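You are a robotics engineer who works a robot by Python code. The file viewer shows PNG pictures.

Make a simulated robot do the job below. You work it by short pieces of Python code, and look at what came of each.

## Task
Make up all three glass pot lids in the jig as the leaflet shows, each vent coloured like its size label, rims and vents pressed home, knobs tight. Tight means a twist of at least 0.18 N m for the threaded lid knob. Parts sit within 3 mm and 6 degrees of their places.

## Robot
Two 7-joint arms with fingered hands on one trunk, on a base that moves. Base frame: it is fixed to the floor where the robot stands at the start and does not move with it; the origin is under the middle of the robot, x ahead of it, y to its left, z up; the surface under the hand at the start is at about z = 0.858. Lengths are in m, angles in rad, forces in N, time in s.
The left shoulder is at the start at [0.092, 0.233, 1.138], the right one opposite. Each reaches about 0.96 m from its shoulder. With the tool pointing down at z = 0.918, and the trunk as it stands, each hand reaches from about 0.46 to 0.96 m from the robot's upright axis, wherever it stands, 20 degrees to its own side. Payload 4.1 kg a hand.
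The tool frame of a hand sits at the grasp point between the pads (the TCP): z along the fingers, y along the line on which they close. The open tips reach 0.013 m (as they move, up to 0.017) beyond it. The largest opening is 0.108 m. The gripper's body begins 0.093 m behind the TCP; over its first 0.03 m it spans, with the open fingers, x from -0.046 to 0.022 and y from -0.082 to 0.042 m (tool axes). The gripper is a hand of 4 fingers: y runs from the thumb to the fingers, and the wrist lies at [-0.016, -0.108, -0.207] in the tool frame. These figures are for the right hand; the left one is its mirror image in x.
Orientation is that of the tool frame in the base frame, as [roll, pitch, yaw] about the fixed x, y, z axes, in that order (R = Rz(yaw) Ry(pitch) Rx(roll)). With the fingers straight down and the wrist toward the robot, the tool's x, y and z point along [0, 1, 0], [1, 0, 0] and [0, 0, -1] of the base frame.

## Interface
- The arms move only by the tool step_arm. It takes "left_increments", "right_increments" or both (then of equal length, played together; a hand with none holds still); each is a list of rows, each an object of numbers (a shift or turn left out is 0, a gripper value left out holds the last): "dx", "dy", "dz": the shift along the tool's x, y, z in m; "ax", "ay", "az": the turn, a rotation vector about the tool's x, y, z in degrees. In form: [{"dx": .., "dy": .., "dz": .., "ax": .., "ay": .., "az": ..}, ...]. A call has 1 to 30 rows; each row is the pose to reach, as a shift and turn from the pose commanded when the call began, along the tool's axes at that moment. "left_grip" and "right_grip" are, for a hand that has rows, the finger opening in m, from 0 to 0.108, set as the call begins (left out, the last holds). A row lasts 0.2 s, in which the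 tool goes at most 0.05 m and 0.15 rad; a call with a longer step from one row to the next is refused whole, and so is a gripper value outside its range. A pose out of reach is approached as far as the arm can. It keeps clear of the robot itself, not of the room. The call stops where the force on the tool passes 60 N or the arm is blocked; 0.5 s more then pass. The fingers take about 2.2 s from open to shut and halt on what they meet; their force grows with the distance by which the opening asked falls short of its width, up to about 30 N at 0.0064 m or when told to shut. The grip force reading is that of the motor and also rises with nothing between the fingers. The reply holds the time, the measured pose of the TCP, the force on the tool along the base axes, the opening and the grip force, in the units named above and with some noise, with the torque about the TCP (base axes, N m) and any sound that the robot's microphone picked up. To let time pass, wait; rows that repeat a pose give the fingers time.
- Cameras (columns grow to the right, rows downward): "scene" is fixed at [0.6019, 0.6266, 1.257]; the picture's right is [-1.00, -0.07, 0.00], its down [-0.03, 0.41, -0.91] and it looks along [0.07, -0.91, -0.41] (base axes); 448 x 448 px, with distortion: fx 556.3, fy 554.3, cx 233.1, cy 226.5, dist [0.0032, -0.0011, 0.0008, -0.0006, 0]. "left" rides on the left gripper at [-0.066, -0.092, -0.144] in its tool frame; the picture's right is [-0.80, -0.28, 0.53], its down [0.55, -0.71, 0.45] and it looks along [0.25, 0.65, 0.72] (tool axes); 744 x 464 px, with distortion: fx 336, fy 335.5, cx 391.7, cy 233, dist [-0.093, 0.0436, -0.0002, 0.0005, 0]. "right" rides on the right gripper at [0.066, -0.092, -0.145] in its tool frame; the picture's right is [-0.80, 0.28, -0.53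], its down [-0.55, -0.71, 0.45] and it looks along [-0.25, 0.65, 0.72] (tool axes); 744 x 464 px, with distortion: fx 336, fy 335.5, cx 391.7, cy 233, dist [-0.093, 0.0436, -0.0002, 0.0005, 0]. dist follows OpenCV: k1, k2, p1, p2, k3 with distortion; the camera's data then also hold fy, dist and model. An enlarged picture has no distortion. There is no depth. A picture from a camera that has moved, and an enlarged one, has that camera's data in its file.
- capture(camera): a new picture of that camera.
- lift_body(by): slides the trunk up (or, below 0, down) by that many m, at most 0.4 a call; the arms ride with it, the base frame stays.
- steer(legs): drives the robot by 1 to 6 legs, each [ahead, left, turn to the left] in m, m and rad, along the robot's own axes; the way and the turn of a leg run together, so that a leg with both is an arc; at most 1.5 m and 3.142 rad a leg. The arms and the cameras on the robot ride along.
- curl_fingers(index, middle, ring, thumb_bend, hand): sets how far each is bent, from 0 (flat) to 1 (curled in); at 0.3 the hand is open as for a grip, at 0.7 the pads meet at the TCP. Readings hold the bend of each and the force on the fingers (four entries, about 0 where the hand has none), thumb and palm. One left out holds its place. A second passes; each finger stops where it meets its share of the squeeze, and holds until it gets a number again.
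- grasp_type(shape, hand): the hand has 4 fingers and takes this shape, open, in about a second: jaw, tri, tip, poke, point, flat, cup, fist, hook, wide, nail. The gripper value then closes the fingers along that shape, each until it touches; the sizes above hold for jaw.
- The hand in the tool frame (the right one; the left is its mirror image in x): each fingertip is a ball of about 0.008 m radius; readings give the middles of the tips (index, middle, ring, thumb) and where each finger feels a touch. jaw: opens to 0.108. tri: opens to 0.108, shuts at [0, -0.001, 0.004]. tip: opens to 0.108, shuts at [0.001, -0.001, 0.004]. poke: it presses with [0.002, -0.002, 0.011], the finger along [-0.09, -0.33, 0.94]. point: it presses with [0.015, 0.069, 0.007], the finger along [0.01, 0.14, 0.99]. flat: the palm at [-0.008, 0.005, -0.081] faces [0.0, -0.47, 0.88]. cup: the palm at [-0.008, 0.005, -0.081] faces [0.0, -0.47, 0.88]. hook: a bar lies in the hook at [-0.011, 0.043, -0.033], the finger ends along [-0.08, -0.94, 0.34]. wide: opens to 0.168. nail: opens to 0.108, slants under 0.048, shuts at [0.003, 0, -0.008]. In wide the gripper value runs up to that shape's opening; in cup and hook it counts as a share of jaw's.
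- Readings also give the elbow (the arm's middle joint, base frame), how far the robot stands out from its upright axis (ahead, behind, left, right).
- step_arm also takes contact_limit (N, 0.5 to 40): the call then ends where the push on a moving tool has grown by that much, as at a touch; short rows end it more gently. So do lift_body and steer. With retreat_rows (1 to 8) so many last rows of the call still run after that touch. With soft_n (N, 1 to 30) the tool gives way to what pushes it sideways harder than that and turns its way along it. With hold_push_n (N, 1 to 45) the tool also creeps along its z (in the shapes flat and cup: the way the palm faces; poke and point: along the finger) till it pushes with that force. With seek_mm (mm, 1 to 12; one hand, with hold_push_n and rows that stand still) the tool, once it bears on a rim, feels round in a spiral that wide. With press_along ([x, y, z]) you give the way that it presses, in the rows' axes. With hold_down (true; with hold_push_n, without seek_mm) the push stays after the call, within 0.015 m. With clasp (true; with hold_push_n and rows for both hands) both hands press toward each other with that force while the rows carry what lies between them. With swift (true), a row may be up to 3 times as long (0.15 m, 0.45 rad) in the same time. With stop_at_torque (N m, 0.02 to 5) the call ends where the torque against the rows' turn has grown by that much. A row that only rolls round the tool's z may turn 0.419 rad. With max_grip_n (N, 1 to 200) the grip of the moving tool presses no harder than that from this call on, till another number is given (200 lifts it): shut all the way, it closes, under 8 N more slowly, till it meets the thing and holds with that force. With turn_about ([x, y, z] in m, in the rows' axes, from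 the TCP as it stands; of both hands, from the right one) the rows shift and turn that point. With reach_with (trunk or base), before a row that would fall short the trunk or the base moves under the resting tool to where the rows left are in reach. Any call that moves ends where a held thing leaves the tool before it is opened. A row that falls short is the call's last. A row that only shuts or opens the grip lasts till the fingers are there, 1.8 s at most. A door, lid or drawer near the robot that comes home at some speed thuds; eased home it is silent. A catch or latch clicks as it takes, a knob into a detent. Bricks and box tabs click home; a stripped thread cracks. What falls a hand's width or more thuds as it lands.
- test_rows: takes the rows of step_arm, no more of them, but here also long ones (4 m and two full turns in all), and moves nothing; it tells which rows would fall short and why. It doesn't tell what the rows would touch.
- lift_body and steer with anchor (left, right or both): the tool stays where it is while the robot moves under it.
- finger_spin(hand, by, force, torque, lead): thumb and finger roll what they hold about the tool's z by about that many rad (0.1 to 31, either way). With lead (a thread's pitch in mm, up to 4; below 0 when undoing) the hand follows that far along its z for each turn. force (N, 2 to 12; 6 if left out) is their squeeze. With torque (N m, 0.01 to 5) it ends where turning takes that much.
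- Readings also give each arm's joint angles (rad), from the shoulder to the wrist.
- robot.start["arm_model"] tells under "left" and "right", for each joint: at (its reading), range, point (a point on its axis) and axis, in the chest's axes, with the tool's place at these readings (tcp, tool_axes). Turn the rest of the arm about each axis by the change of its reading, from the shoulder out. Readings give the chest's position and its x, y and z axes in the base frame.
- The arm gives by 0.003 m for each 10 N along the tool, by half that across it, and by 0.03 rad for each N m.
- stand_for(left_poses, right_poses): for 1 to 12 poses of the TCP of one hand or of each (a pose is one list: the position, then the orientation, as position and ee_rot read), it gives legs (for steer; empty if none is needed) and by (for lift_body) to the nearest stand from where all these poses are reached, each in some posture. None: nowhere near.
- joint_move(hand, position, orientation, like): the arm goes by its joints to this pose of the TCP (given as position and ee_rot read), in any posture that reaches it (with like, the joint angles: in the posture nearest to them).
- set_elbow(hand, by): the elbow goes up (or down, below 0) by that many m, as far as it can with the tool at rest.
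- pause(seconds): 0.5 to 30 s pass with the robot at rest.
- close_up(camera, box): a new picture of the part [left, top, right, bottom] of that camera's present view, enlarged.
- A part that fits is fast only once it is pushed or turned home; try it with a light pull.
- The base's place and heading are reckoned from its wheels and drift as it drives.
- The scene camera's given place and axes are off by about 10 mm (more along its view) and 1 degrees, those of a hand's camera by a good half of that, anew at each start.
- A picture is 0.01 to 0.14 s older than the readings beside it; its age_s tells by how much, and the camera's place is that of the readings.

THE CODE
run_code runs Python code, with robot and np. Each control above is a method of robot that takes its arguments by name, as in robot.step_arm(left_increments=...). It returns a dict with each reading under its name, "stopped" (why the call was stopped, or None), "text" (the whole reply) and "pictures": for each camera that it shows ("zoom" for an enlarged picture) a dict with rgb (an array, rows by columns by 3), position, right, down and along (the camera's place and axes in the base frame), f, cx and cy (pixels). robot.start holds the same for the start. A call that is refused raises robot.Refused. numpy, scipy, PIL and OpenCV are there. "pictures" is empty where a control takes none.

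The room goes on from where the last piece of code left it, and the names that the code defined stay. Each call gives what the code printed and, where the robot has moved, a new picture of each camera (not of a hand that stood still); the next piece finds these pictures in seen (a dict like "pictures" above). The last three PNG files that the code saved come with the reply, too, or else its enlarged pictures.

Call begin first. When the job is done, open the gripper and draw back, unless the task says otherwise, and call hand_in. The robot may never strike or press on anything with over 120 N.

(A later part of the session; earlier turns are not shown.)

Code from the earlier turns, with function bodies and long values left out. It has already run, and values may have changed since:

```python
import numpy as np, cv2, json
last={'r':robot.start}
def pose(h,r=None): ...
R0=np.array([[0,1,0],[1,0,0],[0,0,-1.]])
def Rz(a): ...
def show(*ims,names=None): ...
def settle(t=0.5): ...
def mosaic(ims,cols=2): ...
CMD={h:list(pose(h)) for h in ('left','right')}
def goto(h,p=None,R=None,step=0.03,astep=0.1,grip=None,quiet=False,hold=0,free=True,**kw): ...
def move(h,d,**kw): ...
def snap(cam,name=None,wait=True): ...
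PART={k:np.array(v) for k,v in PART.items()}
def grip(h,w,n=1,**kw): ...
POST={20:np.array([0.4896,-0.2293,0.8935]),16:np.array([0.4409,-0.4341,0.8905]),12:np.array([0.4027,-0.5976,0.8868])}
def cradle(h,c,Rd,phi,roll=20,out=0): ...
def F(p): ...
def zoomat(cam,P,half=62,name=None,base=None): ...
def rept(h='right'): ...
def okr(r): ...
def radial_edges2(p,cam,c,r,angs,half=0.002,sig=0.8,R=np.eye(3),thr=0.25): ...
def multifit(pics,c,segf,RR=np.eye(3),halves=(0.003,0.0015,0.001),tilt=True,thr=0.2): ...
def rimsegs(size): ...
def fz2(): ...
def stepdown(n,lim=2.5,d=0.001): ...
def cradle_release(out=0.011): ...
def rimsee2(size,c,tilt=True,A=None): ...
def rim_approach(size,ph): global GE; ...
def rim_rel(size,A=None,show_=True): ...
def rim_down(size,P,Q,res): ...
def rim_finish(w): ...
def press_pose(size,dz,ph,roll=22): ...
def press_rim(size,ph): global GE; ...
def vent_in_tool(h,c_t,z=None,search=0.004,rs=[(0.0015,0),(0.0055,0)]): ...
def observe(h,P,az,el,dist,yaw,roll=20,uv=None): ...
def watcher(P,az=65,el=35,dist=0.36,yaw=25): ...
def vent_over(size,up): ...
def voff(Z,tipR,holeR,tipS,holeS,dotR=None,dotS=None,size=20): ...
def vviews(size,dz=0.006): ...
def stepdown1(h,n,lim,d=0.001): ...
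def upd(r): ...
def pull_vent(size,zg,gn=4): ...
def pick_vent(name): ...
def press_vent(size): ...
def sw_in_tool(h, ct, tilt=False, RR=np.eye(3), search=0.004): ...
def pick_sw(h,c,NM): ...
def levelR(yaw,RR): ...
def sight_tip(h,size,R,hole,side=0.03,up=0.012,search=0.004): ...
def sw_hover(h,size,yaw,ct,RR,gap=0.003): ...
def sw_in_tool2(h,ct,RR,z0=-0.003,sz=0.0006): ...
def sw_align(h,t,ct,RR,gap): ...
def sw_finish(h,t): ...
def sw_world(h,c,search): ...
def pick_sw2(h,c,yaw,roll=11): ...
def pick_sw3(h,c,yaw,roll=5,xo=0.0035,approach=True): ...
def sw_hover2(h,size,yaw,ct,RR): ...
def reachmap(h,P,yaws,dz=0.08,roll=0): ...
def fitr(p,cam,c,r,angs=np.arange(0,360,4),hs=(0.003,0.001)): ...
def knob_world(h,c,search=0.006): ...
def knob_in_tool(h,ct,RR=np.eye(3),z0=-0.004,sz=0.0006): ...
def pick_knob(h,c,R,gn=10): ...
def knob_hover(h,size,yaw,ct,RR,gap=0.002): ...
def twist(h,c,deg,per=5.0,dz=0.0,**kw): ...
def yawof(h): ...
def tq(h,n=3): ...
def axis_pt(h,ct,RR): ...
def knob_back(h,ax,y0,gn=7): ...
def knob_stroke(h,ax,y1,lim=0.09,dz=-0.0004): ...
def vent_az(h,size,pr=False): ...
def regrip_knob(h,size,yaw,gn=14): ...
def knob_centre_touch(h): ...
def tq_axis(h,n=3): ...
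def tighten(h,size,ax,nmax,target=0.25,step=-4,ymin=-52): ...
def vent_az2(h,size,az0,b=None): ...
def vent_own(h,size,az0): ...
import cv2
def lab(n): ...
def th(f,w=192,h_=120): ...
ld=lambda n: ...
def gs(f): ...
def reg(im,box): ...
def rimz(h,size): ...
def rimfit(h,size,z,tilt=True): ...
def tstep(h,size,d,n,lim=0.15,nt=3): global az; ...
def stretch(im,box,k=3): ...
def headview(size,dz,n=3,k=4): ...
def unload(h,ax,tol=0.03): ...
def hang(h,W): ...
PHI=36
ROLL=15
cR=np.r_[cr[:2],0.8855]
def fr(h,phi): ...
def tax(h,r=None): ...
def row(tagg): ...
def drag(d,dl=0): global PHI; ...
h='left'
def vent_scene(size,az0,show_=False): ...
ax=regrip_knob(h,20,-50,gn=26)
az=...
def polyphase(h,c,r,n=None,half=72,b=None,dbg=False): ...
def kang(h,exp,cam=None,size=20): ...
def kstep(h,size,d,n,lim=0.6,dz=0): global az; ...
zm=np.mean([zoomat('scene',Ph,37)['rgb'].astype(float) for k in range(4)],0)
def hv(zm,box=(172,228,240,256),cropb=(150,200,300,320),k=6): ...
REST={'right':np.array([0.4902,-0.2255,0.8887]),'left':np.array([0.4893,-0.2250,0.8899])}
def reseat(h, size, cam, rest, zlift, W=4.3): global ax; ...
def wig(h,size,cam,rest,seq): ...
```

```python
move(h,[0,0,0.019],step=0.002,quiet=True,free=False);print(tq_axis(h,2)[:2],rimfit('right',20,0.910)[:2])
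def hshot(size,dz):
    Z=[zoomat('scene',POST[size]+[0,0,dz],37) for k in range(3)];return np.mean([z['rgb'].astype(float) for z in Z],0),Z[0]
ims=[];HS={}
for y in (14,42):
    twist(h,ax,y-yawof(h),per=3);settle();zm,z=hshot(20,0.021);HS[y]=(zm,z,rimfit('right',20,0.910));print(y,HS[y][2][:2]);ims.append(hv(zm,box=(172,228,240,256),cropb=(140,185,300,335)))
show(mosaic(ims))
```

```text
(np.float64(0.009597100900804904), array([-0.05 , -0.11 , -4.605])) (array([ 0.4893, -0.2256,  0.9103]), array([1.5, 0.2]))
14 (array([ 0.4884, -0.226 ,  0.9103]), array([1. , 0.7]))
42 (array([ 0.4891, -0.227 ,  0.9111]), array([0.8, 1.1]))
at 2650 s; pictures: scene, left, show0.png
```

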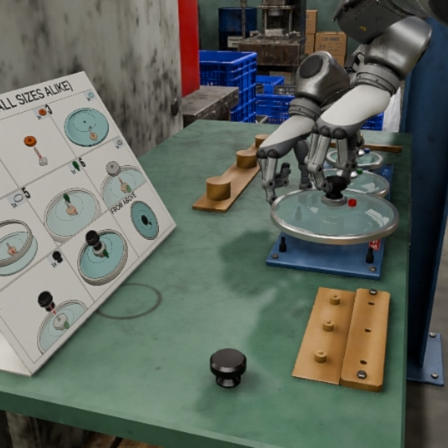

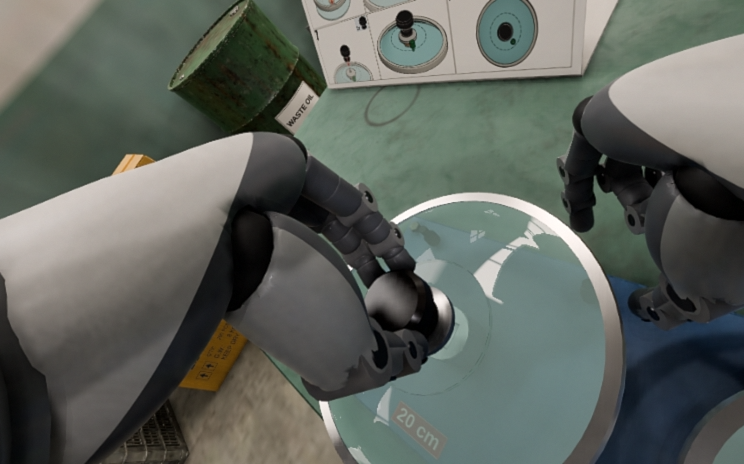

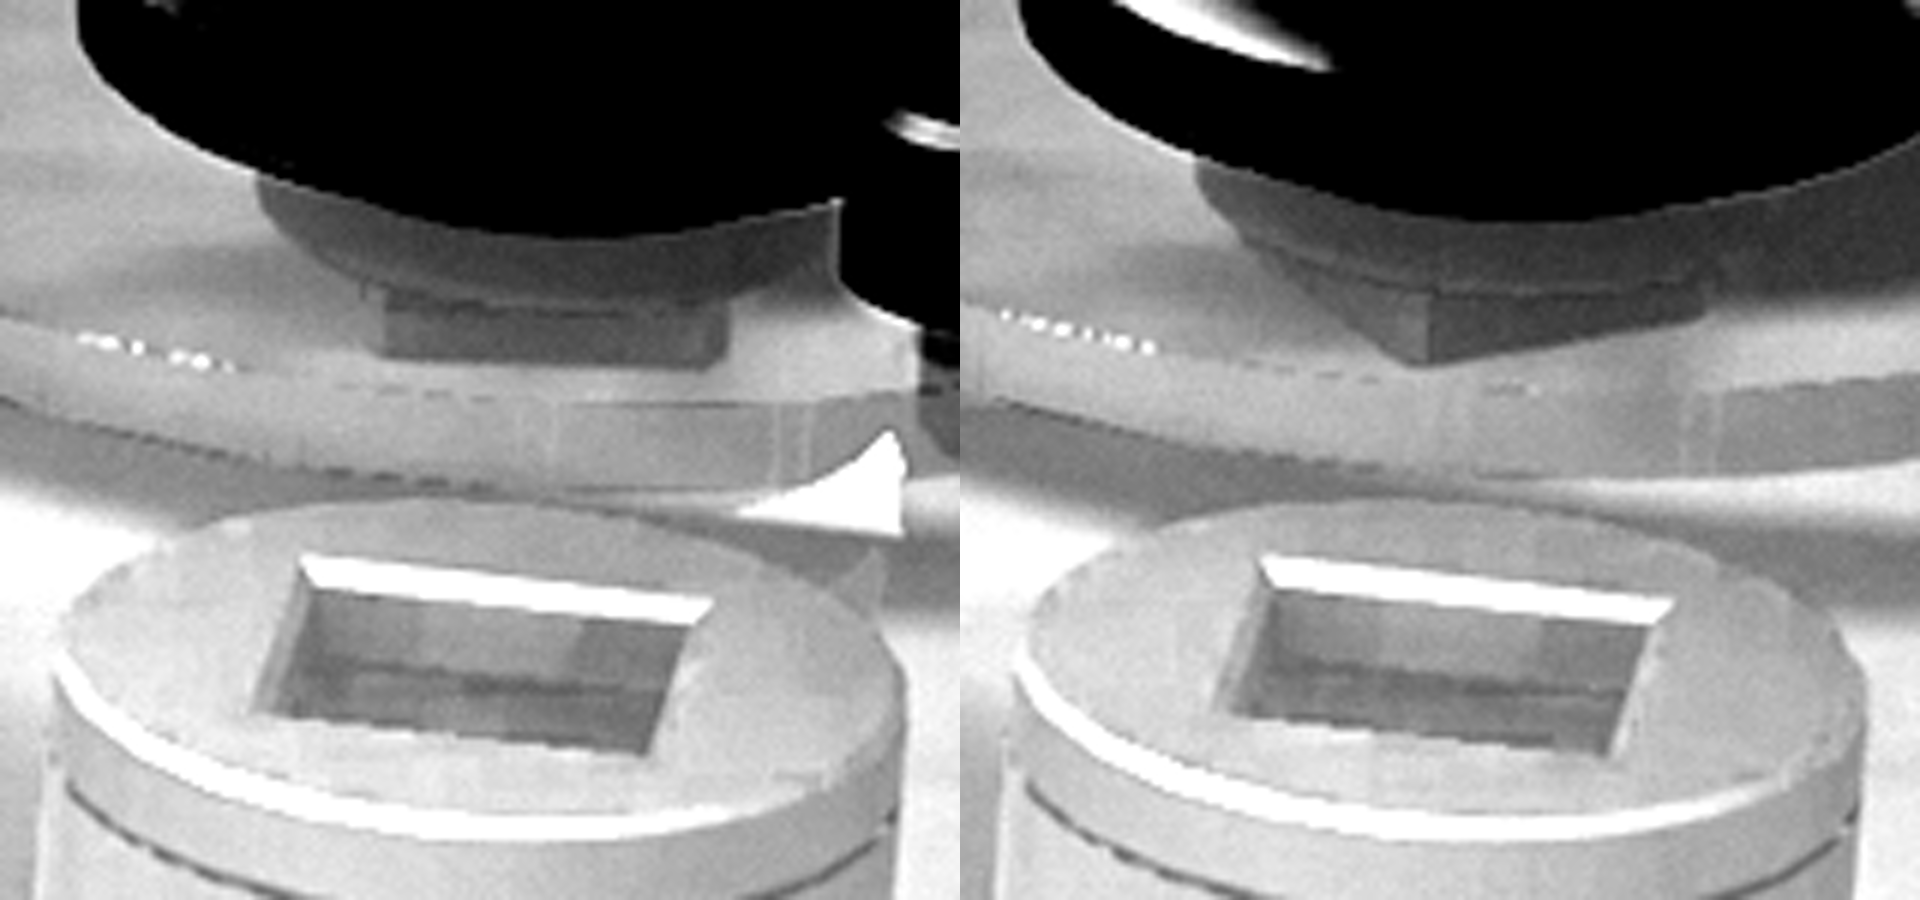

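```python
twist(h,ax,5.5-yawof(h),per=3);move(h,[0.0021,0,-0.009],step=0.002,quiet=True,free=False);ax=ax+[0.0021,0,0];settle()
zm,z=hshot(20,0.012);print(rimfit('right',20,0.901)[:2],rimfit('left',20,0.902)[:2])
def hv2(zm,z,size,dz):
    cam=F(z);im=hv(zm,box=(180,235,270,290),cropb=(140,185,300,335))
    return im
b=snap('right');zr=zoomat('right',POST[20]+[0,0,0.012],62,base=b)
show(hv2(zm,z,20,0.012),stretch(zr['rgb'].astype(float),(200,300,560,440)))
```

```text
(array([ 0.4922, -0.2256,  0.9016]), array([0.8, 0.7])) (array([ 0.4914, -0.2255,  0.9026]), array([0.6, 0.1]))
at 2657 s; pictures: scene, left, show0.png, show1.png
```

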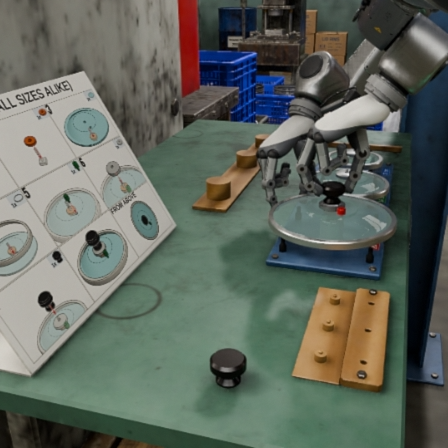

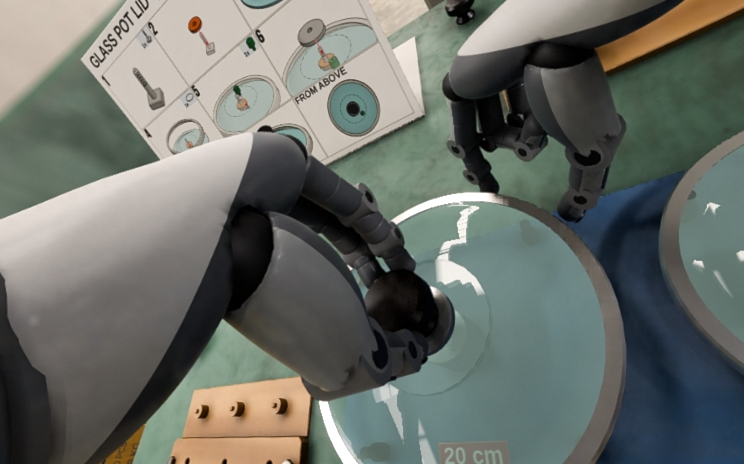

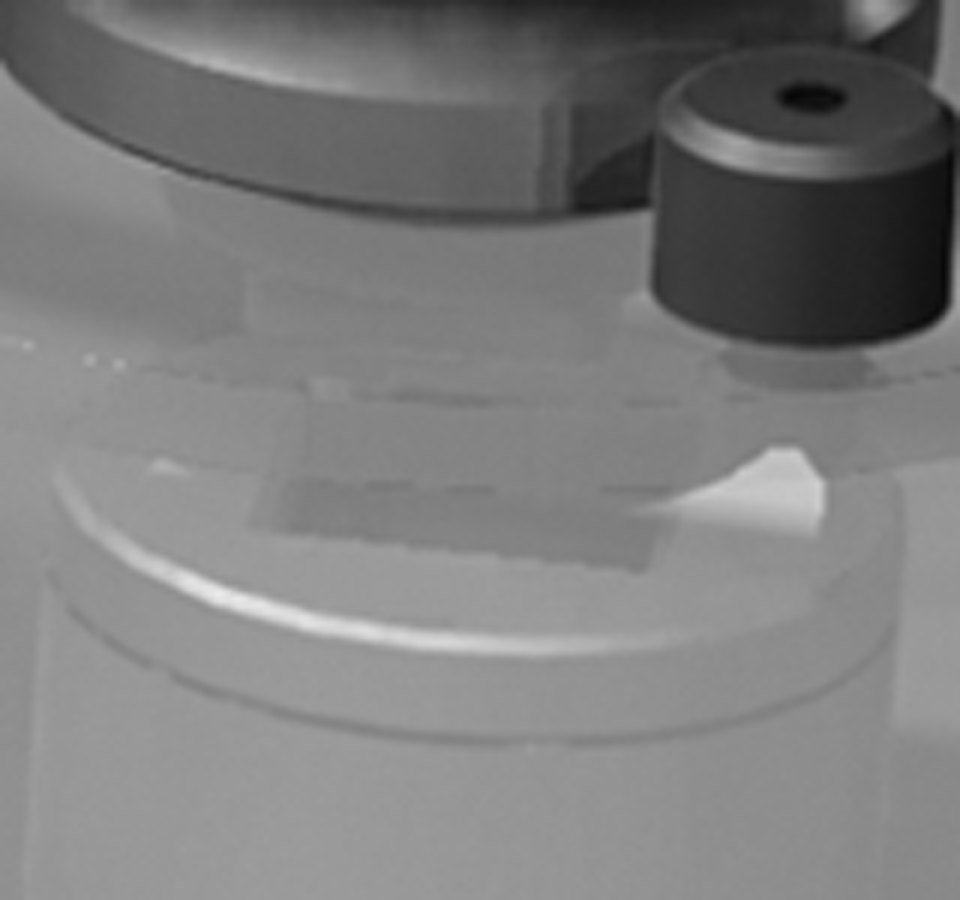

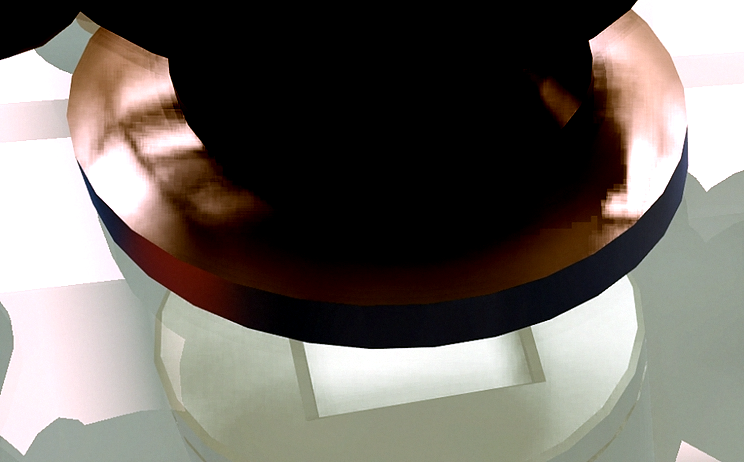

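```python
move(h,[-0.0018,0,-0.007],step=0.002,quiet=True,free=False);ax=ax+[-0.0018,0,0]
def st(cam,size,rest,zg):
    T,Fm,rr=tq_axis(h,1);c=rimfit(cam,size,rest[2]+zg);print('  cmd',(CMD[h][0]*1000).round(1),'F',Fm.round(1),'T',round(T,3),((c[0]-rest)*1000).round(1),c[1]);return Fm,c[0][2]-rest[2]
Fm,z=st('right',20,REST['right'],0.006)
for k in range(8):
    move(h,[0,0,-0.0005],quiet=True,free=False);Fm,z=st('right',20,REST['right'],z-0.0005)
    if Fm[2]>-2.5: break
zm,zz=hshot(20,0.008);show(hv(zm,box=(180,235,240,262),cropb=(140,170,300,320)))
```

```text
cmd [ 488.4 -226.7  943.3] F [ 0.2  0.  -4.2] T 0.001 [ 0.6 -0.2  4.9] [0.8 0.7]
  cmd [ 488.4 -226.7  942.8] F [-0.3 -0.3 -4.7] T 0.008 [-0.2  0.3  5. ] [0.8 0.6]
  cmd [ 488.4 -226.7  942.3] F [ 0.1  0.1 -5. ] T -0.03 [-0.1  0.1  4.5] [0.8 0.7]
  cmd [ 488.4 -226.7  941.8] F [-0.   0.1 -4.3] T 0.05 [0.1 0.1 4. ] [0.8 0.6]
  cmd [ 488.4 -226.7  941.3] F [ 0.   0.8 -4. ] T -0.009 [0.3 0.3 3.5] [0.8 0.1]
  cmd [ 488.4 -226.7  940.8] F [-0.5  0.4 -4.3] T -0.041 [0.3 0.5 1.9] [ 1.  -0.3]
  cmd [ 488.4 -226.7  940.3] F [-0.   0.3 -4.5] T -0.03 [0.3 0.5 2.1] [ 1.  -0.2]
  cmd [ 488.4 -226.7  939.8] F [-0.2 -0.2 -4.3] T 0.009 [0.3 0.6 1.6] [0.8 0.6]
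  cmd [ 488.4 -226.7  939.3] F [-0.   0.  -4.6] T 0.01 [-0.4  0.6  1.3] [0.9 0.3]
at 2673 s; pictures: scene, left, show0.png
```

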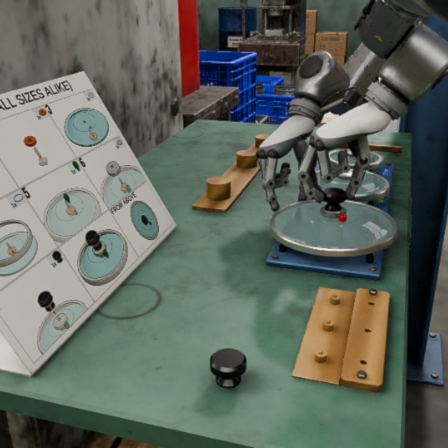

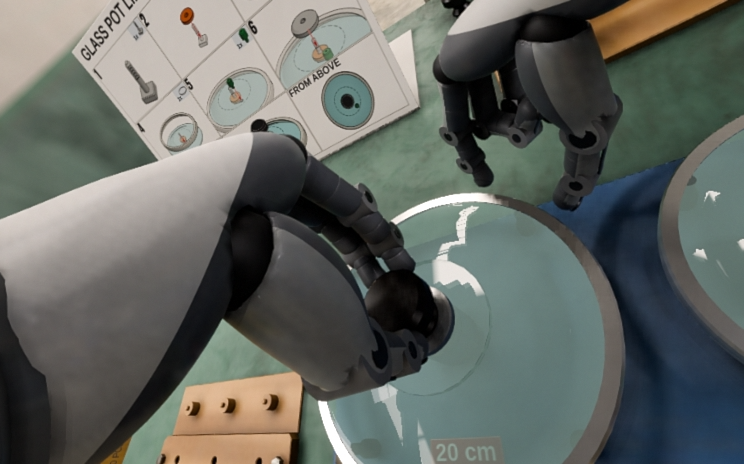

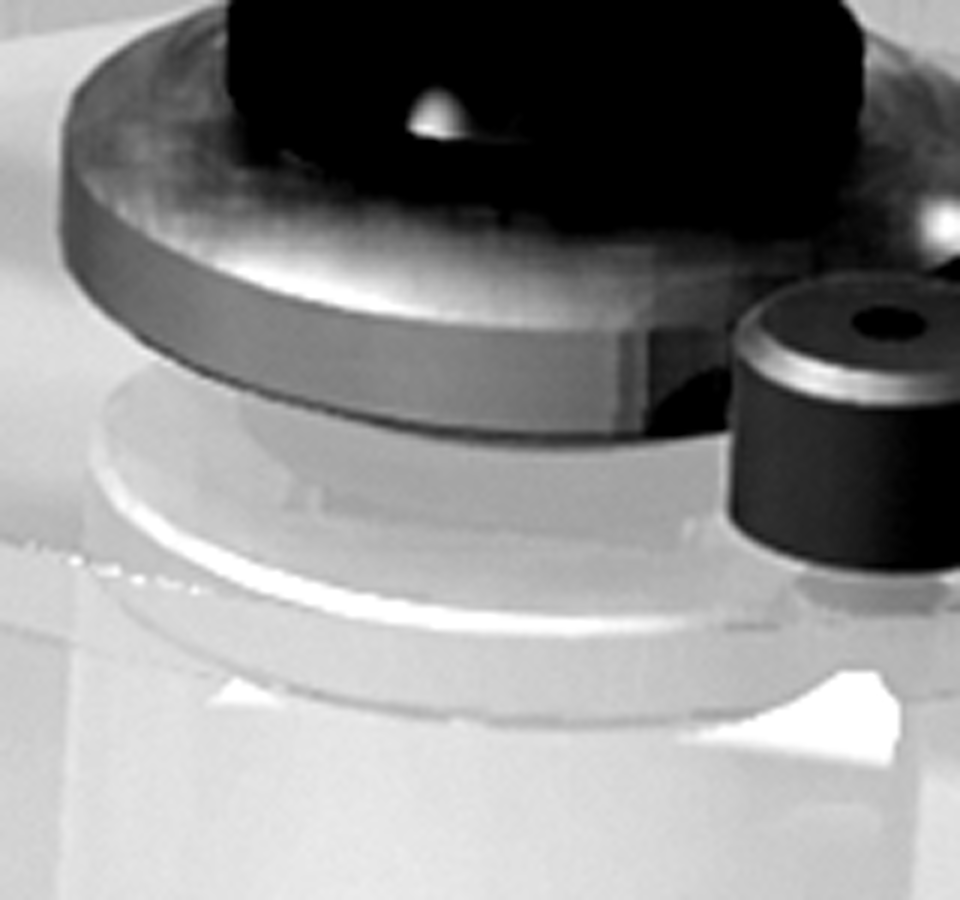

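```python
unload(h,ax)
ax=regrip_knob(h,20,0,gn=28);print(rimfit('right',20,0.8887)[:2],vent_scene(20,-233))
def pushdown(h,N,d=0.0007):
    for k in range(12):
        move(h,[0,0,-d],quiet=True,free=False);settle();f=last['r'][h+'_mean force']
        if f[2]>N: break
    print('  push',k,f)
pushdown(h,8)
OUT=0.008
for k in range(14):
    OUT-=0.003 if k<2 else 0.0012
    okr(goto('right',*cradle('right',cR,0.1023,PHI,ROLL,OUT),step=0.001,quiet=True,free=False));settle(0.6)
    if -fr('right',PHI)[1]>8: break
print(OUT,fr('right',PHI),last['r']['left_mean force'],tax(h))
KN={'ph':None,'ang':0.0}
def kang(h,exp,cam=None,size=20):
    cam=cam or h;c=np.r_[ax[:2],POST[size][2]+0.0465]
    ph,amp=polyphase(cam,c,0.017,32)
    if KN['ph'] is not None:
        d=(ph-KN['ph']-exp+5.625)%11.25-5.625+exp;KN['ang']+=d
    KN['ph']=ph;return round(KN['ang'],1),amp
def kstep(h,size,d,n,lim=0.6,dz=0,cam=None):
    global az
    for k in range(n):
        twist(h,ax,d,per=1.4,dz=dz);t0=tax(h);settle();t1=tax(h);ka=kang(h,d*0.6,cam=cam,size=size)
        try: az=vent_scene(size,az)
        except Exception: pass
        print(round(yawof(h)),np.round([t0,t1],3),np.round(last['r'][h+'_mean force'],1),'knob',ka,'vent',az,'gf',last['r'][h+'_gripper_force'])
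        if abs(t0+t1)/2>lim: break
az=-233;print(kang(h,0,'right'));kstep(h,20,-4,11,lim=0.5,cam='right')
```

```text
unloaded 0.031 [-0.1  1.2 -0.4]
  knob [ 0.4903 -0.2248  0.9415] r 0.0171 0.9 0.042 76 [0.  0.1 0. ]
  F [-1.65, -0.04, -0.05] w 0.0272 gf 28.2 ff [12.9, 10.5, 0.1, 0.0, 26.1, 0.1]
     index tip [-9.1 21.4  4.5] touch [-6.9 18.   4.1] rel [ 2.2 -3.4 -0.4]
     middle tip [ 9.9 22.   3.7] touch [ 7.9 18.1  3.6] rel [-2.  -3.9 -0.1]
     thumb tip [  1.9 -24.6   3.4] touch [  2.3 -19.5   3. ] rel [ 0.4  5.1 -0.4]
(array([ 0.4906, -0.225 ,  0.8882]), array([ 0.1, -0.2])) -235.0
  push 7 [-2.79, 3.47, 8.22]
-0.005199999999999999 [ 0.3 -9.   0.1] [-3.46, 5.68, 9.41] 0.013975999999999877
(0.0, 0.031)
-4 [0.282 0.283] [-2.4  5.5  9.9] knob (-0.9, 0.032) vent -234.8 gf 27.9
-8 [0.471 0.43 ] [-4.3  1.6  9.9] knob (-4.2, 0.033) vent -235.6 gf 28.4
-12 [0.38 0.32] [-4.5  2.6  8.9] knob (-8.4, 0.034) vent -235.6 gf 28.2
-16 [0.37 0.36] [-3.4  2.2  8.7] knob (-11.8, 0.034) vent -235.6 gf 28.3
-20 [0.361 0.381] [-2.4  2.6  6.8] knob (-16.2, 0.032) vent -235.6 gf 27.9
-24 [0.378 0.368] [-1.8  2.5  8.7] knob (-20.2, 0.031) vent -235.9 gf 28.1
-28 [0.385 0.395] [-4.   2.9  6.7] knob (-24.4, 0.033) vent -236.1 gf 27.9
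-32 [0.413 0.443] [-4.2  0.3  7. ] knob (-26.0, 0.033) vent -236.4 gf 28.0
-36 [0.432 0.411] [-4.8  0.5  6.6] knob (-28.8, 0.033) vent -236.6 gf 28.3
-40 [0.403 0.423] [-3.6  0.2  7.2] knob (-32.3, 0.033) vent -236.6 gf 28.2
-44 [0.394 0.266] [-3.4  1.   6.4] knob (-34.9, 0.033) vent -236.9 gf 28.1
at 2730 s; pictures: scene, right, left, 4664_zoom.png, 4668_zoom.png, 4670_zoom.png
```

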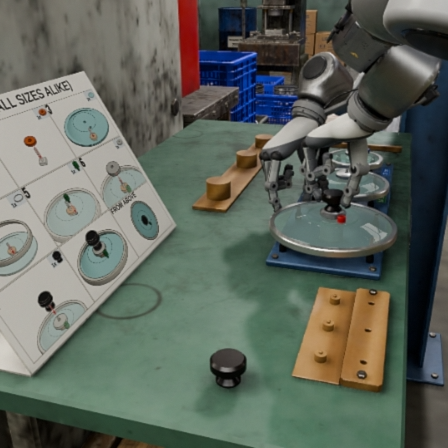

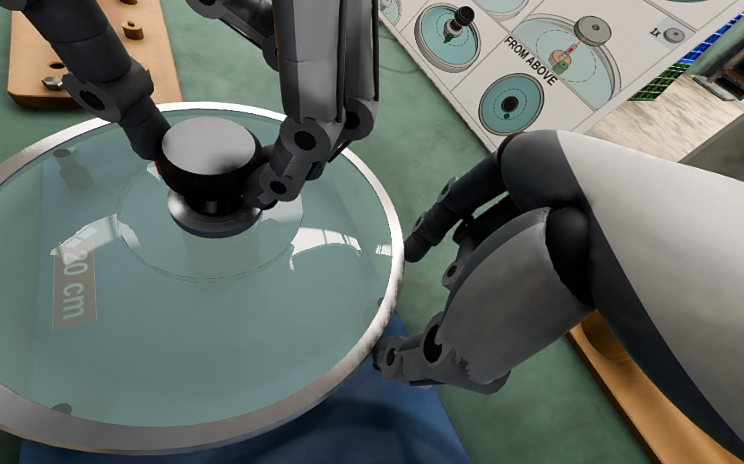

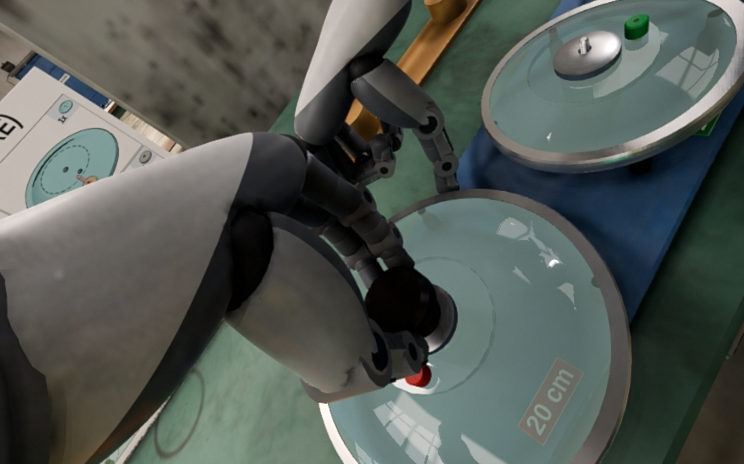

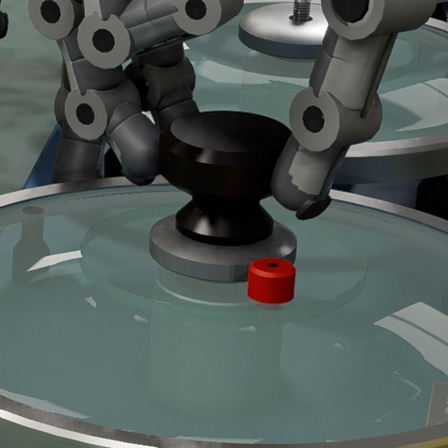

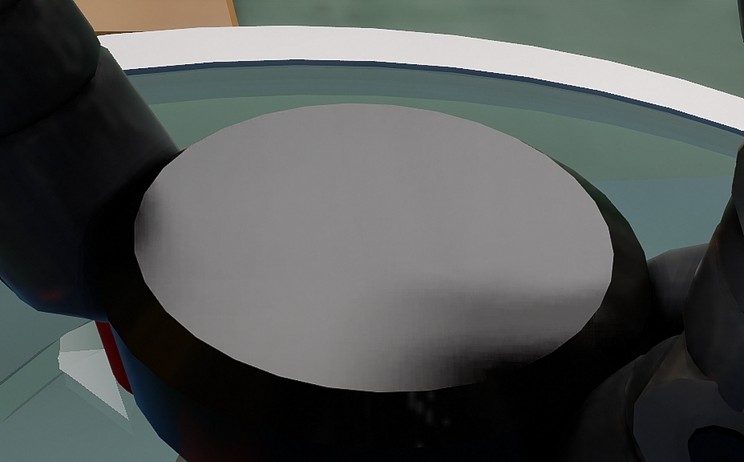

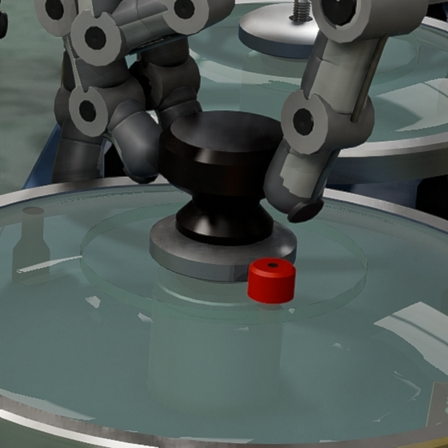

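```python
print('TL',tax('left'),'TR',tax('right'))
twist(h,ax,4,per=1.5);print(tax(h))
for o in (-0.002,0.001,0.004,0.010):
    for k in range(2):
        r=goto('right',*cradle('right',cR,0.1023,PHI,ROLL,o),step=0.001,quiet=True,free=False)
        if not r['stopped']: break
move(h,[0,0,0.004],step=0.001,quiet=True,free=False)
ax=regrip_knob(h,20,-50,gn=22);v0=vent_scene(20,-235);r0=rimfit('right',20,0.8887);print(v0,r0[:2])
move(h,[0,0,0.014],step=0.001,quiet=True,free=False);print(tq_axis(h,2)[:2],rimfit('right',20,0.901)[:2])
okr(twist(h,ax,-143-v0,per=3));settle();print(yawof(h));rept(h)
print(rimfit('right',20,0.901)[:2]);zm,zz=hshot(20,0.012);show(hv(zm,box=(180,228,250,256),cropb=(140,185,300,335)))
```

```text
TL 0.266083 TR -0.28708900000000026
0.018510000000000013
  ! ['stopped in row 3 (right hand): the held thing left the tool; the commanded pose is now the measured one']
  knob [ 0.4875 -0.2247  0.9415] r 0.0169 1.01 0.035 86 [-0. -0.  0.]
  F [-0.62, 1.45, -0.14] w 0.0313 gf 22.8 ff [9.2, 9.7, 0.0, 0.0, 19.9, 0.0]
     index tip [-9.8 22.   4.1] touch [-7.2 18.   4. ] rel [ 2.6 -4.  -0.1]
     middle tip [ 9.5 22.2  5. ] touch [ 7.3 18.5  3.8] rel [-2.2 -3.7 -1.2]
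     thumb tip [  1.5 -25.5   3.1] touch [  1.3 -18.4   3.4] rel [-0.2  7.1  0.3]
-236.2 (array([ 0.4903, -0.224 ,  0.8889]), array([-0.2, -0.1]))
(np.float64(0.010232691435150732), array([-0.03 , -0.125, -4.165])) (array([ 0.4908, -0.2243,  0.9012]), array([-1.3,  0.6]))
Traceback (most recent call last):
  File "code261", line 10, in <module>
    okr(twist(h,ax,-143-v0,per=3));settle();print(yawof(h));rept(h)
        ~~~~~^^^^^^^^^^^^^^^^^^^^
  File "code210", line 4, in twist
    return run({h:P},free=False,**kw)
  File "code21", line 8, in run
    r=upd(robot.step_arm(**a,**kw))
          ~~~~~~~~~~~~~~^^^^^^^^^^
Refused: the rows must be a list of 1 to 30 entries
at 2753 s; pictures: scene, right, left, 4685_zoom.png, 4691_zoom.png
```

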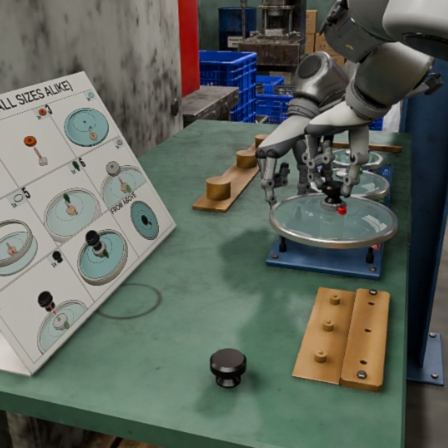

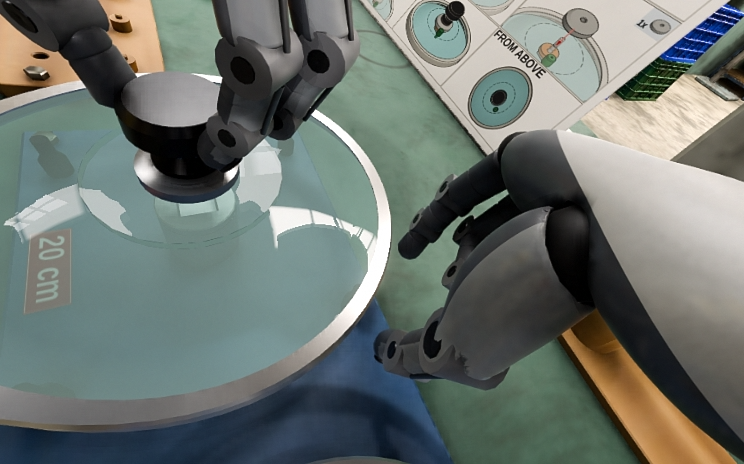

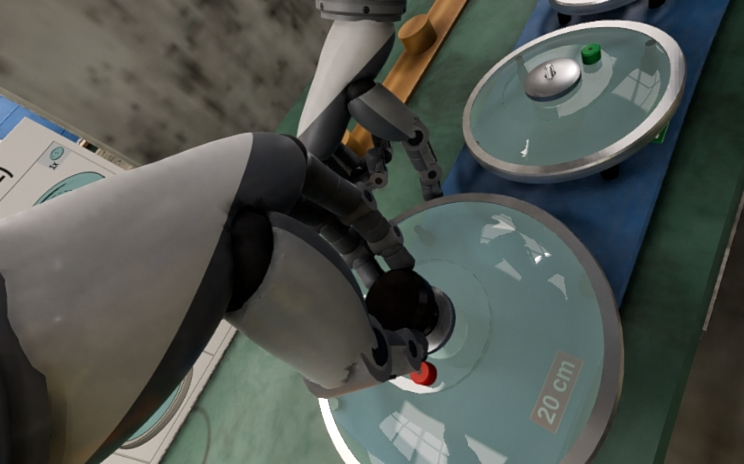

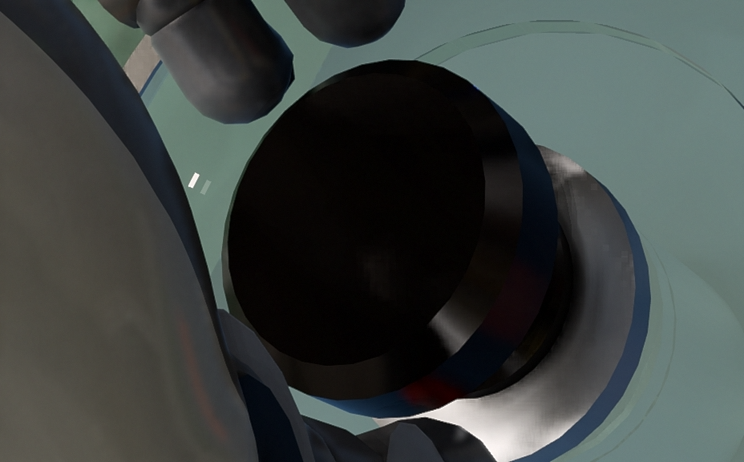

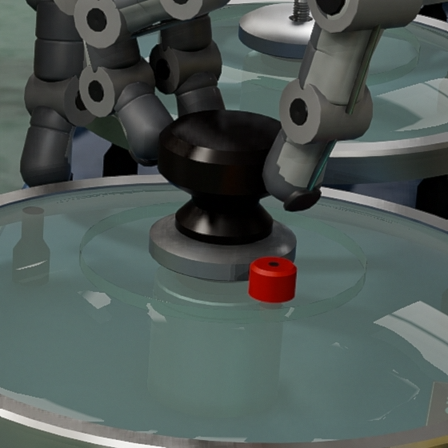

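```python
okr(twist(h,ax,-143-v0-1,per=3.5));settle();print(yawof(h));rept(h)
print(rimfit('right',20,0.901)[:2],rimfit('left',20,0.902)[:2]);zm,zz=hshot(20,0.012);show(hv(zm,box=(180,228,250,256),cropb=(140,185,300,335)))
```

```text
42.199999999999996
  F [-0.01, 0.05, -4.39] w 0.0306 gf 21.2 ff [10.5, 10.1, 0.0, 0.1, 18.1, 0.0]
     index tip [-9.8 22.   4.1] touch [-7.2 18.5  3.7] rel [ 2.6 -3.5 -0.4]
     middle tip [ 9.3 23.1  4.4] touch [ 6.7 18.9  3.6] rel [-2.6 -4.2 -0.8]
     thumb tip [  2.9 -25.7   1.8] touch [  1.1 -18.8   3.4] rel [-1.8  6.9  1.6]
(array([ 0.4884, -0.2257,  0.9029]), array([0.9, 0.7])) (array([ 0.4865, -0.225 ,  0.9019]), array([ 0. , -1.4]))
at 2761 s; pictures: scene, left, show0.png
```

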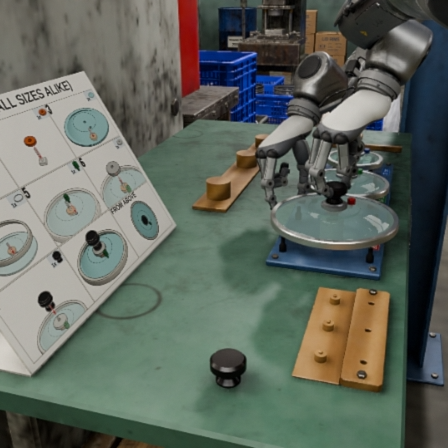

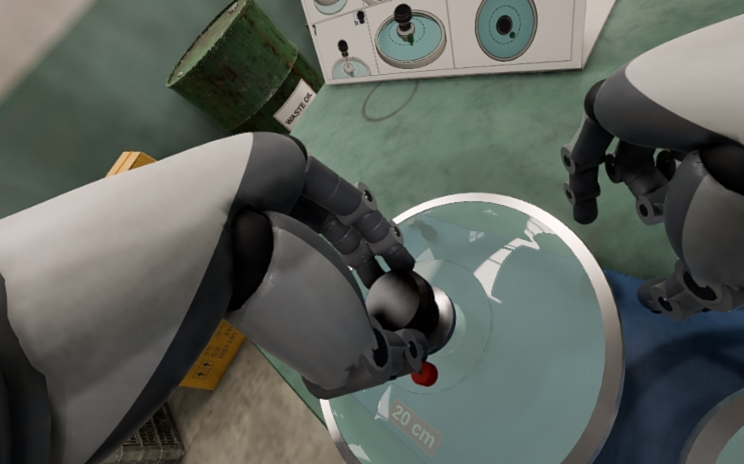

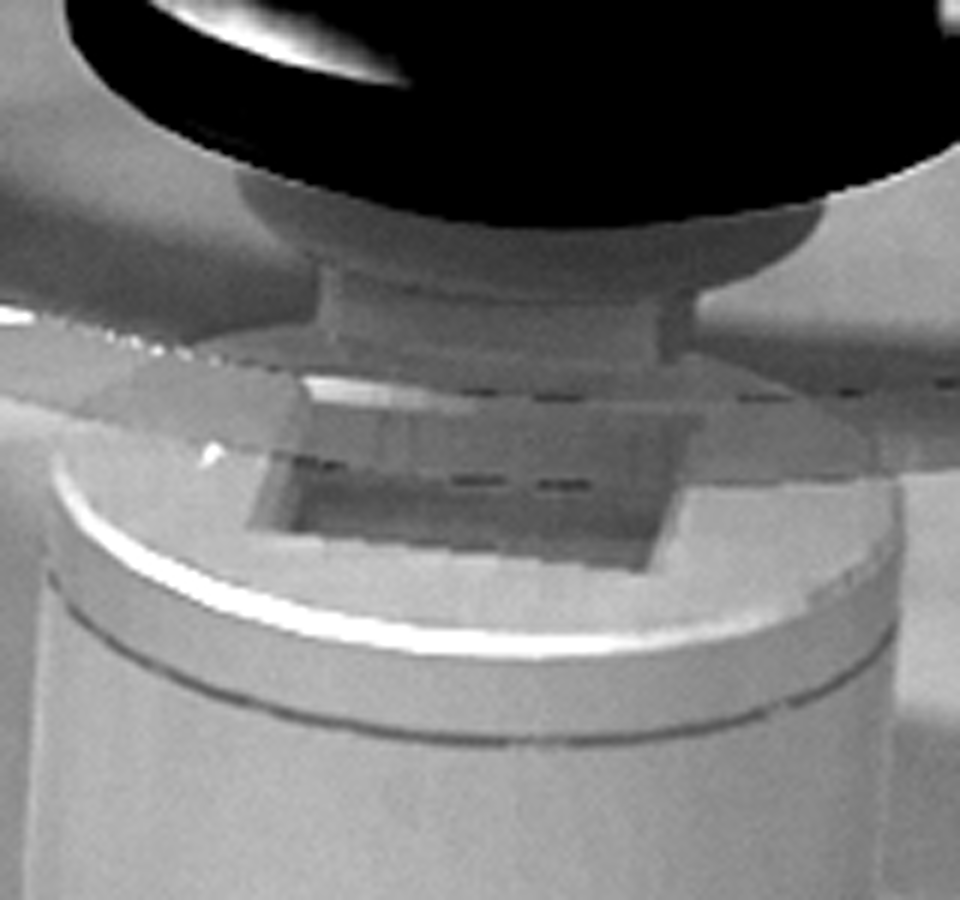

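```python
d=np.array([0.0017,0.0004,0]);move(h,d+[0,0,-0.008],step=0.002,quiet=True,free=False);ax=ax+d
Fm,z=st('right',20,REST['right'],0.006)
for k in range(14):
    move(h,[0,0,-0.0005],quiet=True,free=False);Fm,z=st('right',20,REST['right'],z-0.0005)
    if Fm[2]>-2.0: break
zm,zz=hshot(20,0.008);show(hv(zm,box=(180,235,240,262),cropb=(140,170,300,320)))
```

```text
cmd [ 487.6 -225.4  942.3] F [-0.2 -0.1 -4.4] T -0.01 [ 0.3 -0.7  6.2] [0.4 1. ]
  cmd [ 487.6 -225.4  941.8] F [ 0.1  0.1 -4.4] T 0.01 [ 0.2 -0.8  6.2] [0.3 0.9]
  cmd [ 487.6 -225.4  941.3] F [ 0.1 -0.2 -4.5] T -0.01 [ 0.3 -0.5  5.6] [0.5 0.9]
  cmd [ 487.6 -225.4  940.8] F [ 0.2  0.1 -4.4] T 0.02 [-0.7 -1.1  6.2] [1. 1.]
  cmd [ 487.6 -225.4  940.3] F [ 0.1 -0.1 -3.8] T -0.04 [-0.6 -1.2  6.3] [0.9 1. ]
  cmd [ 487.6 -225.4  939.8] F [-0.1  0.7 -1.3] T -0.03 [-1.  -1.6  8. ] [1.6 1.1]
at 2772 s; pictures: scene, left, show0.png
```

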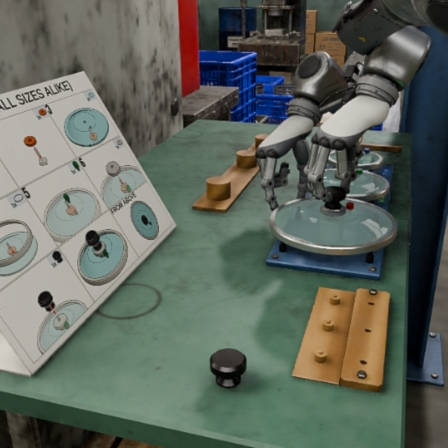

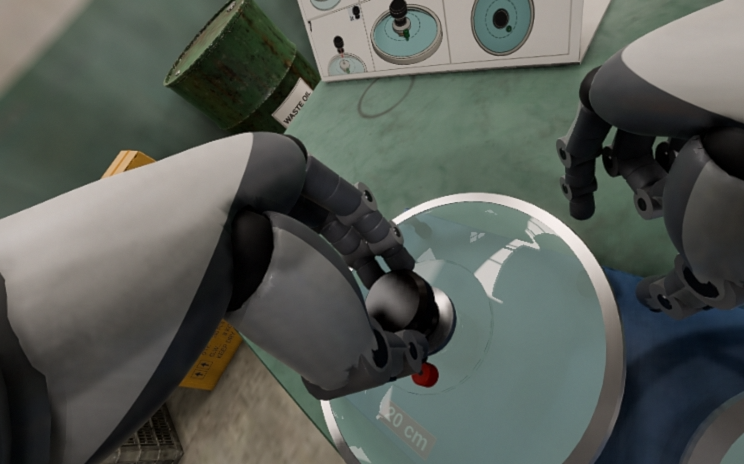

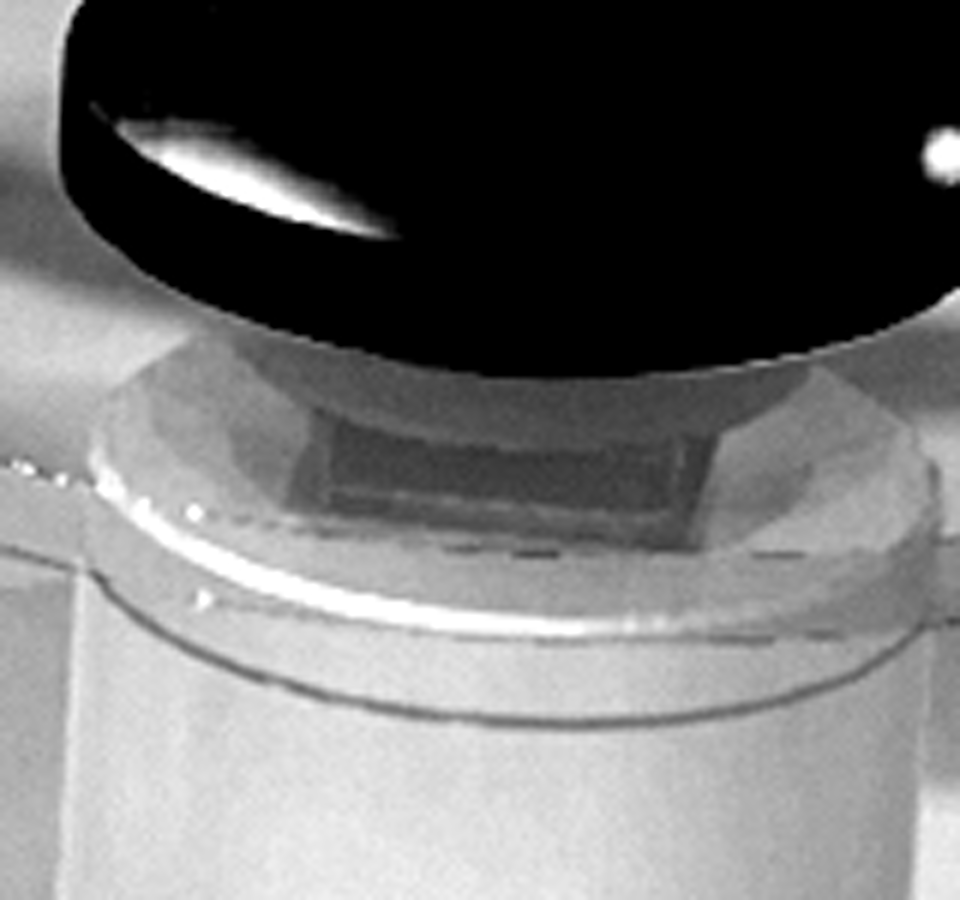

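```python
move(h,[0,0,0.001],quiet=True,free=False);d=np.array([0.0001,0.0014,0]);move(h,d,quiet=True,free=False);ax=ax+d
z=0.005
for k in range(14):
    move(h,[0,0,-0.0005],quiet=True,free=False);z-=0.0005;Fm,_=st('right',20,REST['right'],max(z,0))
    if Fm[2]>-2.0: break
zm,zz=hshot(20,0.008);show(hv(zm,box=(180,235,240,262),cropb=(140,170,300,320)))
```

```text
cmd [ 487.7 -224.   940.3] F [-0.3 -0.3 -2.9] T 0.0 [-0.6  0.7  3.8] [0.6 0.9]
  cmd [ 487.7 -224.   939.8] F [ 0.2  0.5 -4.3] T 0.022 [-0.4  0.6  3.2] [0.3 0.7]
  cmd [ 487.7 -224.   939.3] F [ 0.1 -0.2 -4.5] T 0.01 [-0.2  0.5  2.5] [0.3 0.5]
  cmd [ 487.7 -224.   938.8] F [ 0.2  0.2 -4.4] T 0.02 [-0.3  0.5  2.1] [0.5 0.3]
  cmd [ 487.7 -224.   938.3] F [-0.1  0.2 -4.4] T -0.02 [-0.3  0.5  1.9] [0.8 0. ]
  cmd [ 487.7 -224.   937.8] F [-0.6  0.  -4. ] T -0.04 [-0.2  0.9  1.5] [0.4 0.3]
  cmd [ 487.7 -224.   937.3] F [-0.6  0.1 -4.2] T 0.01 [-0.1  1.   1.4] [0.6 0.2]
  cmd [ 487.7 -224.   936.8] F [-0.9  0.2 -3.8] T -0.04 [-0.1  1.   0.9] [ 0.5 -0.2]
  cmd [ 487.7 -224.   936.3] F [-1.2  0.2 -4. ] T -0.03 [-0.2  1.1  0.8] [ 0.5 -0.2]
  cmd [ 487.7 -224.   935.8] F [-2.2  1.  -3.1] T -0.009 [0.  0.7 0.2] [-0.1 -0.1]
  cmd [ 487.7 -224.   935.3] F [-1.4  1.  -0.2] T -0.04 [-0.2  0.6  0.1] [-0.2 -0.1]
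at 2792 s; pictures: scene, left, show0.png
```

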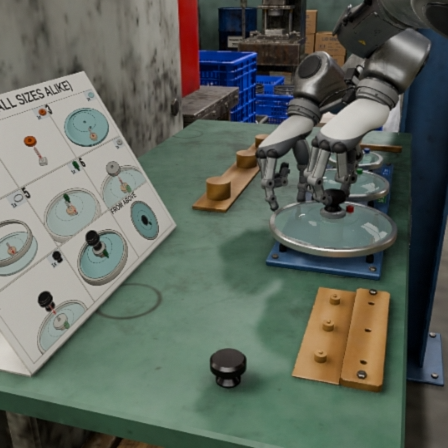

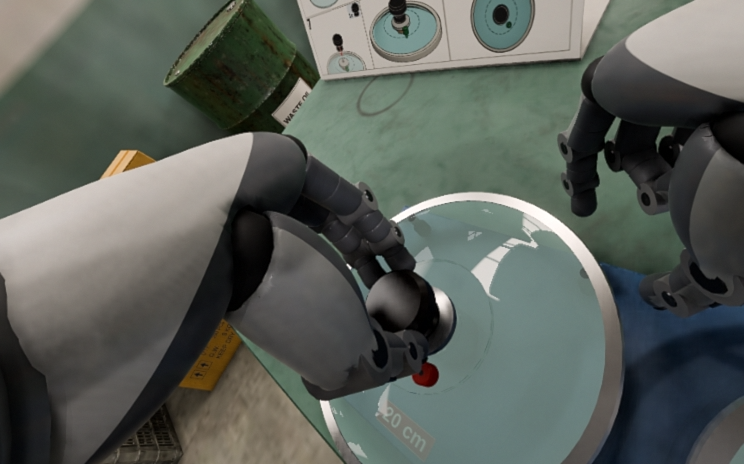

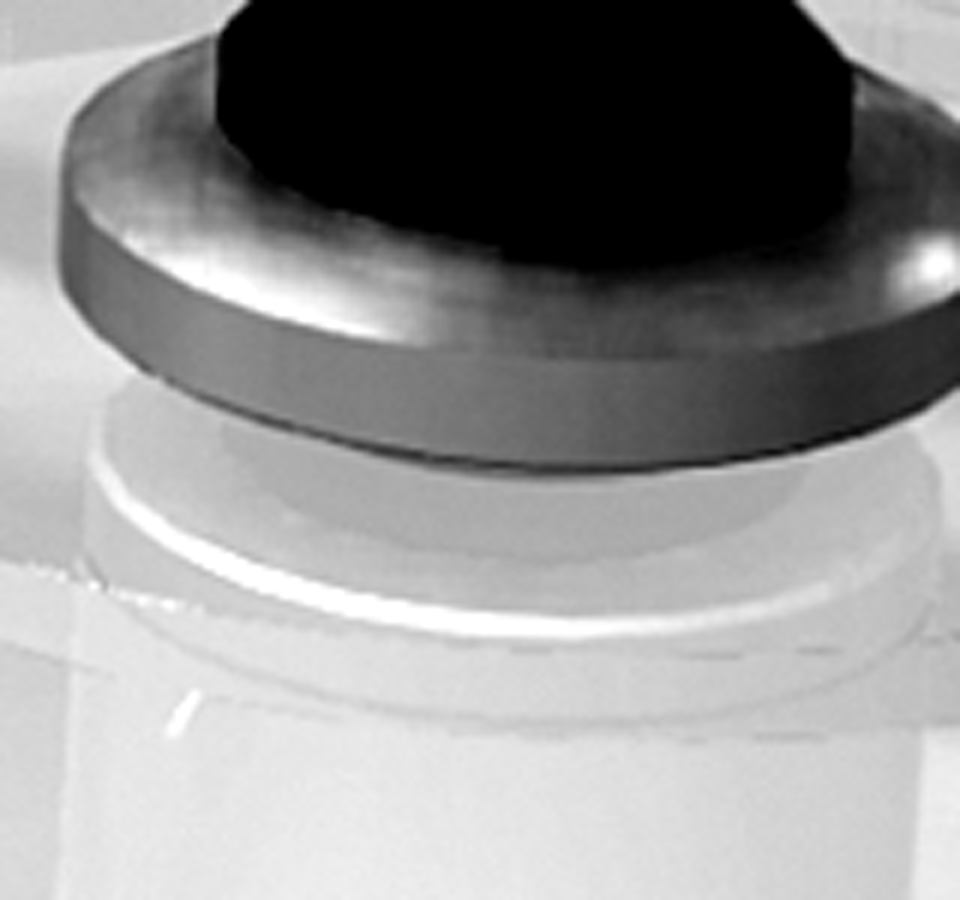

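```python
grip(h,0.05,n=2);grip(h,0.05,n=1);settle()
move(h,[0,0,0.03],step=0.006,quiet=True)
okr(goto(h,CMD[h][0],Rz(0)@R0,quiet=True));settle()
vent_az2(h,20,-143);ck=np.r_[0.4902,-0.225,0.9415]
p0=polyphase('right',ck,0.017,32);settle(20);p1=polyphase('right',ck,0.017,32);print(p0,p1,rimfit('right',20,0.8887)[:2]);vent_az2(h,20,-143)
KPH20=p1
print(CMD['left'][0]-pose('left')[0],CMD['right'][0]-pose('right')[0])
for hh,k in (('left','k2'),):
    print(reachmap(hh,np.r_[PART[k][:2],0.876],range(-40,61,20)))
print(reachmap('left',POST[16]+[0,0,0.043],range(-80,21,10)))
```

```text
vent az -144.0 r 0.0309 0.97 rim [ 0.4883 -0.2252  0.8884] [-0.5 -0.1]
(2.3, 0.033) (2.3, 0.033) (array([ 0.49  , -0.225 ,  0.8888]), array([-0.2, -0.1]))
  vent az -144.1 r 0.0309 0.96 rim [ 0.4884 -0.2252  0.8881] [-0.4 -0.2]
[-0.0018  0.0004 -0.0022] [0.0005 0.0017 0.0005]
[(-40, 0.0, 0.08, 0.167, 1.13), (-20, 0.0, 0.67, 0.172, 1.13), (0, 0.0, 0.72, 0.173, 1.13), (20, 0.0, 0.72, 0.178, 1.13), (40, 0.0, 0.58, 0.188, 1.12), (60, 0.0, 0.47, 0.202, 1.1)]
[(-80, 0.066, 0.0, 0.323, 0.69), (-70, 0.0, 0.05, 0.324, 0.68), (-60, 0.0, 0.23, 0.323, 0.68), (-50, 0.0, 0.21, 0.318, 0.67), (-40, 0.0, 0.18, 0.312, 0.66), (-30, 0.0, 0.14, 0.308, 0.65), (-20, 0.0, 0.08, 0.307, 0.64), (-10, 0.0, 0.02, 0.307, 0.62), (0, 0.042, 0.0, 0.31, 0.62), (10, 0.101, 0.0, 0.311, 0.63), (20, 0.168, 0.0, 0.309, 0.66)]
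at 2820 s; pictures: scene, left, 4811_zoom.png, 4816_zoom.png, 4817_zoom.png
```

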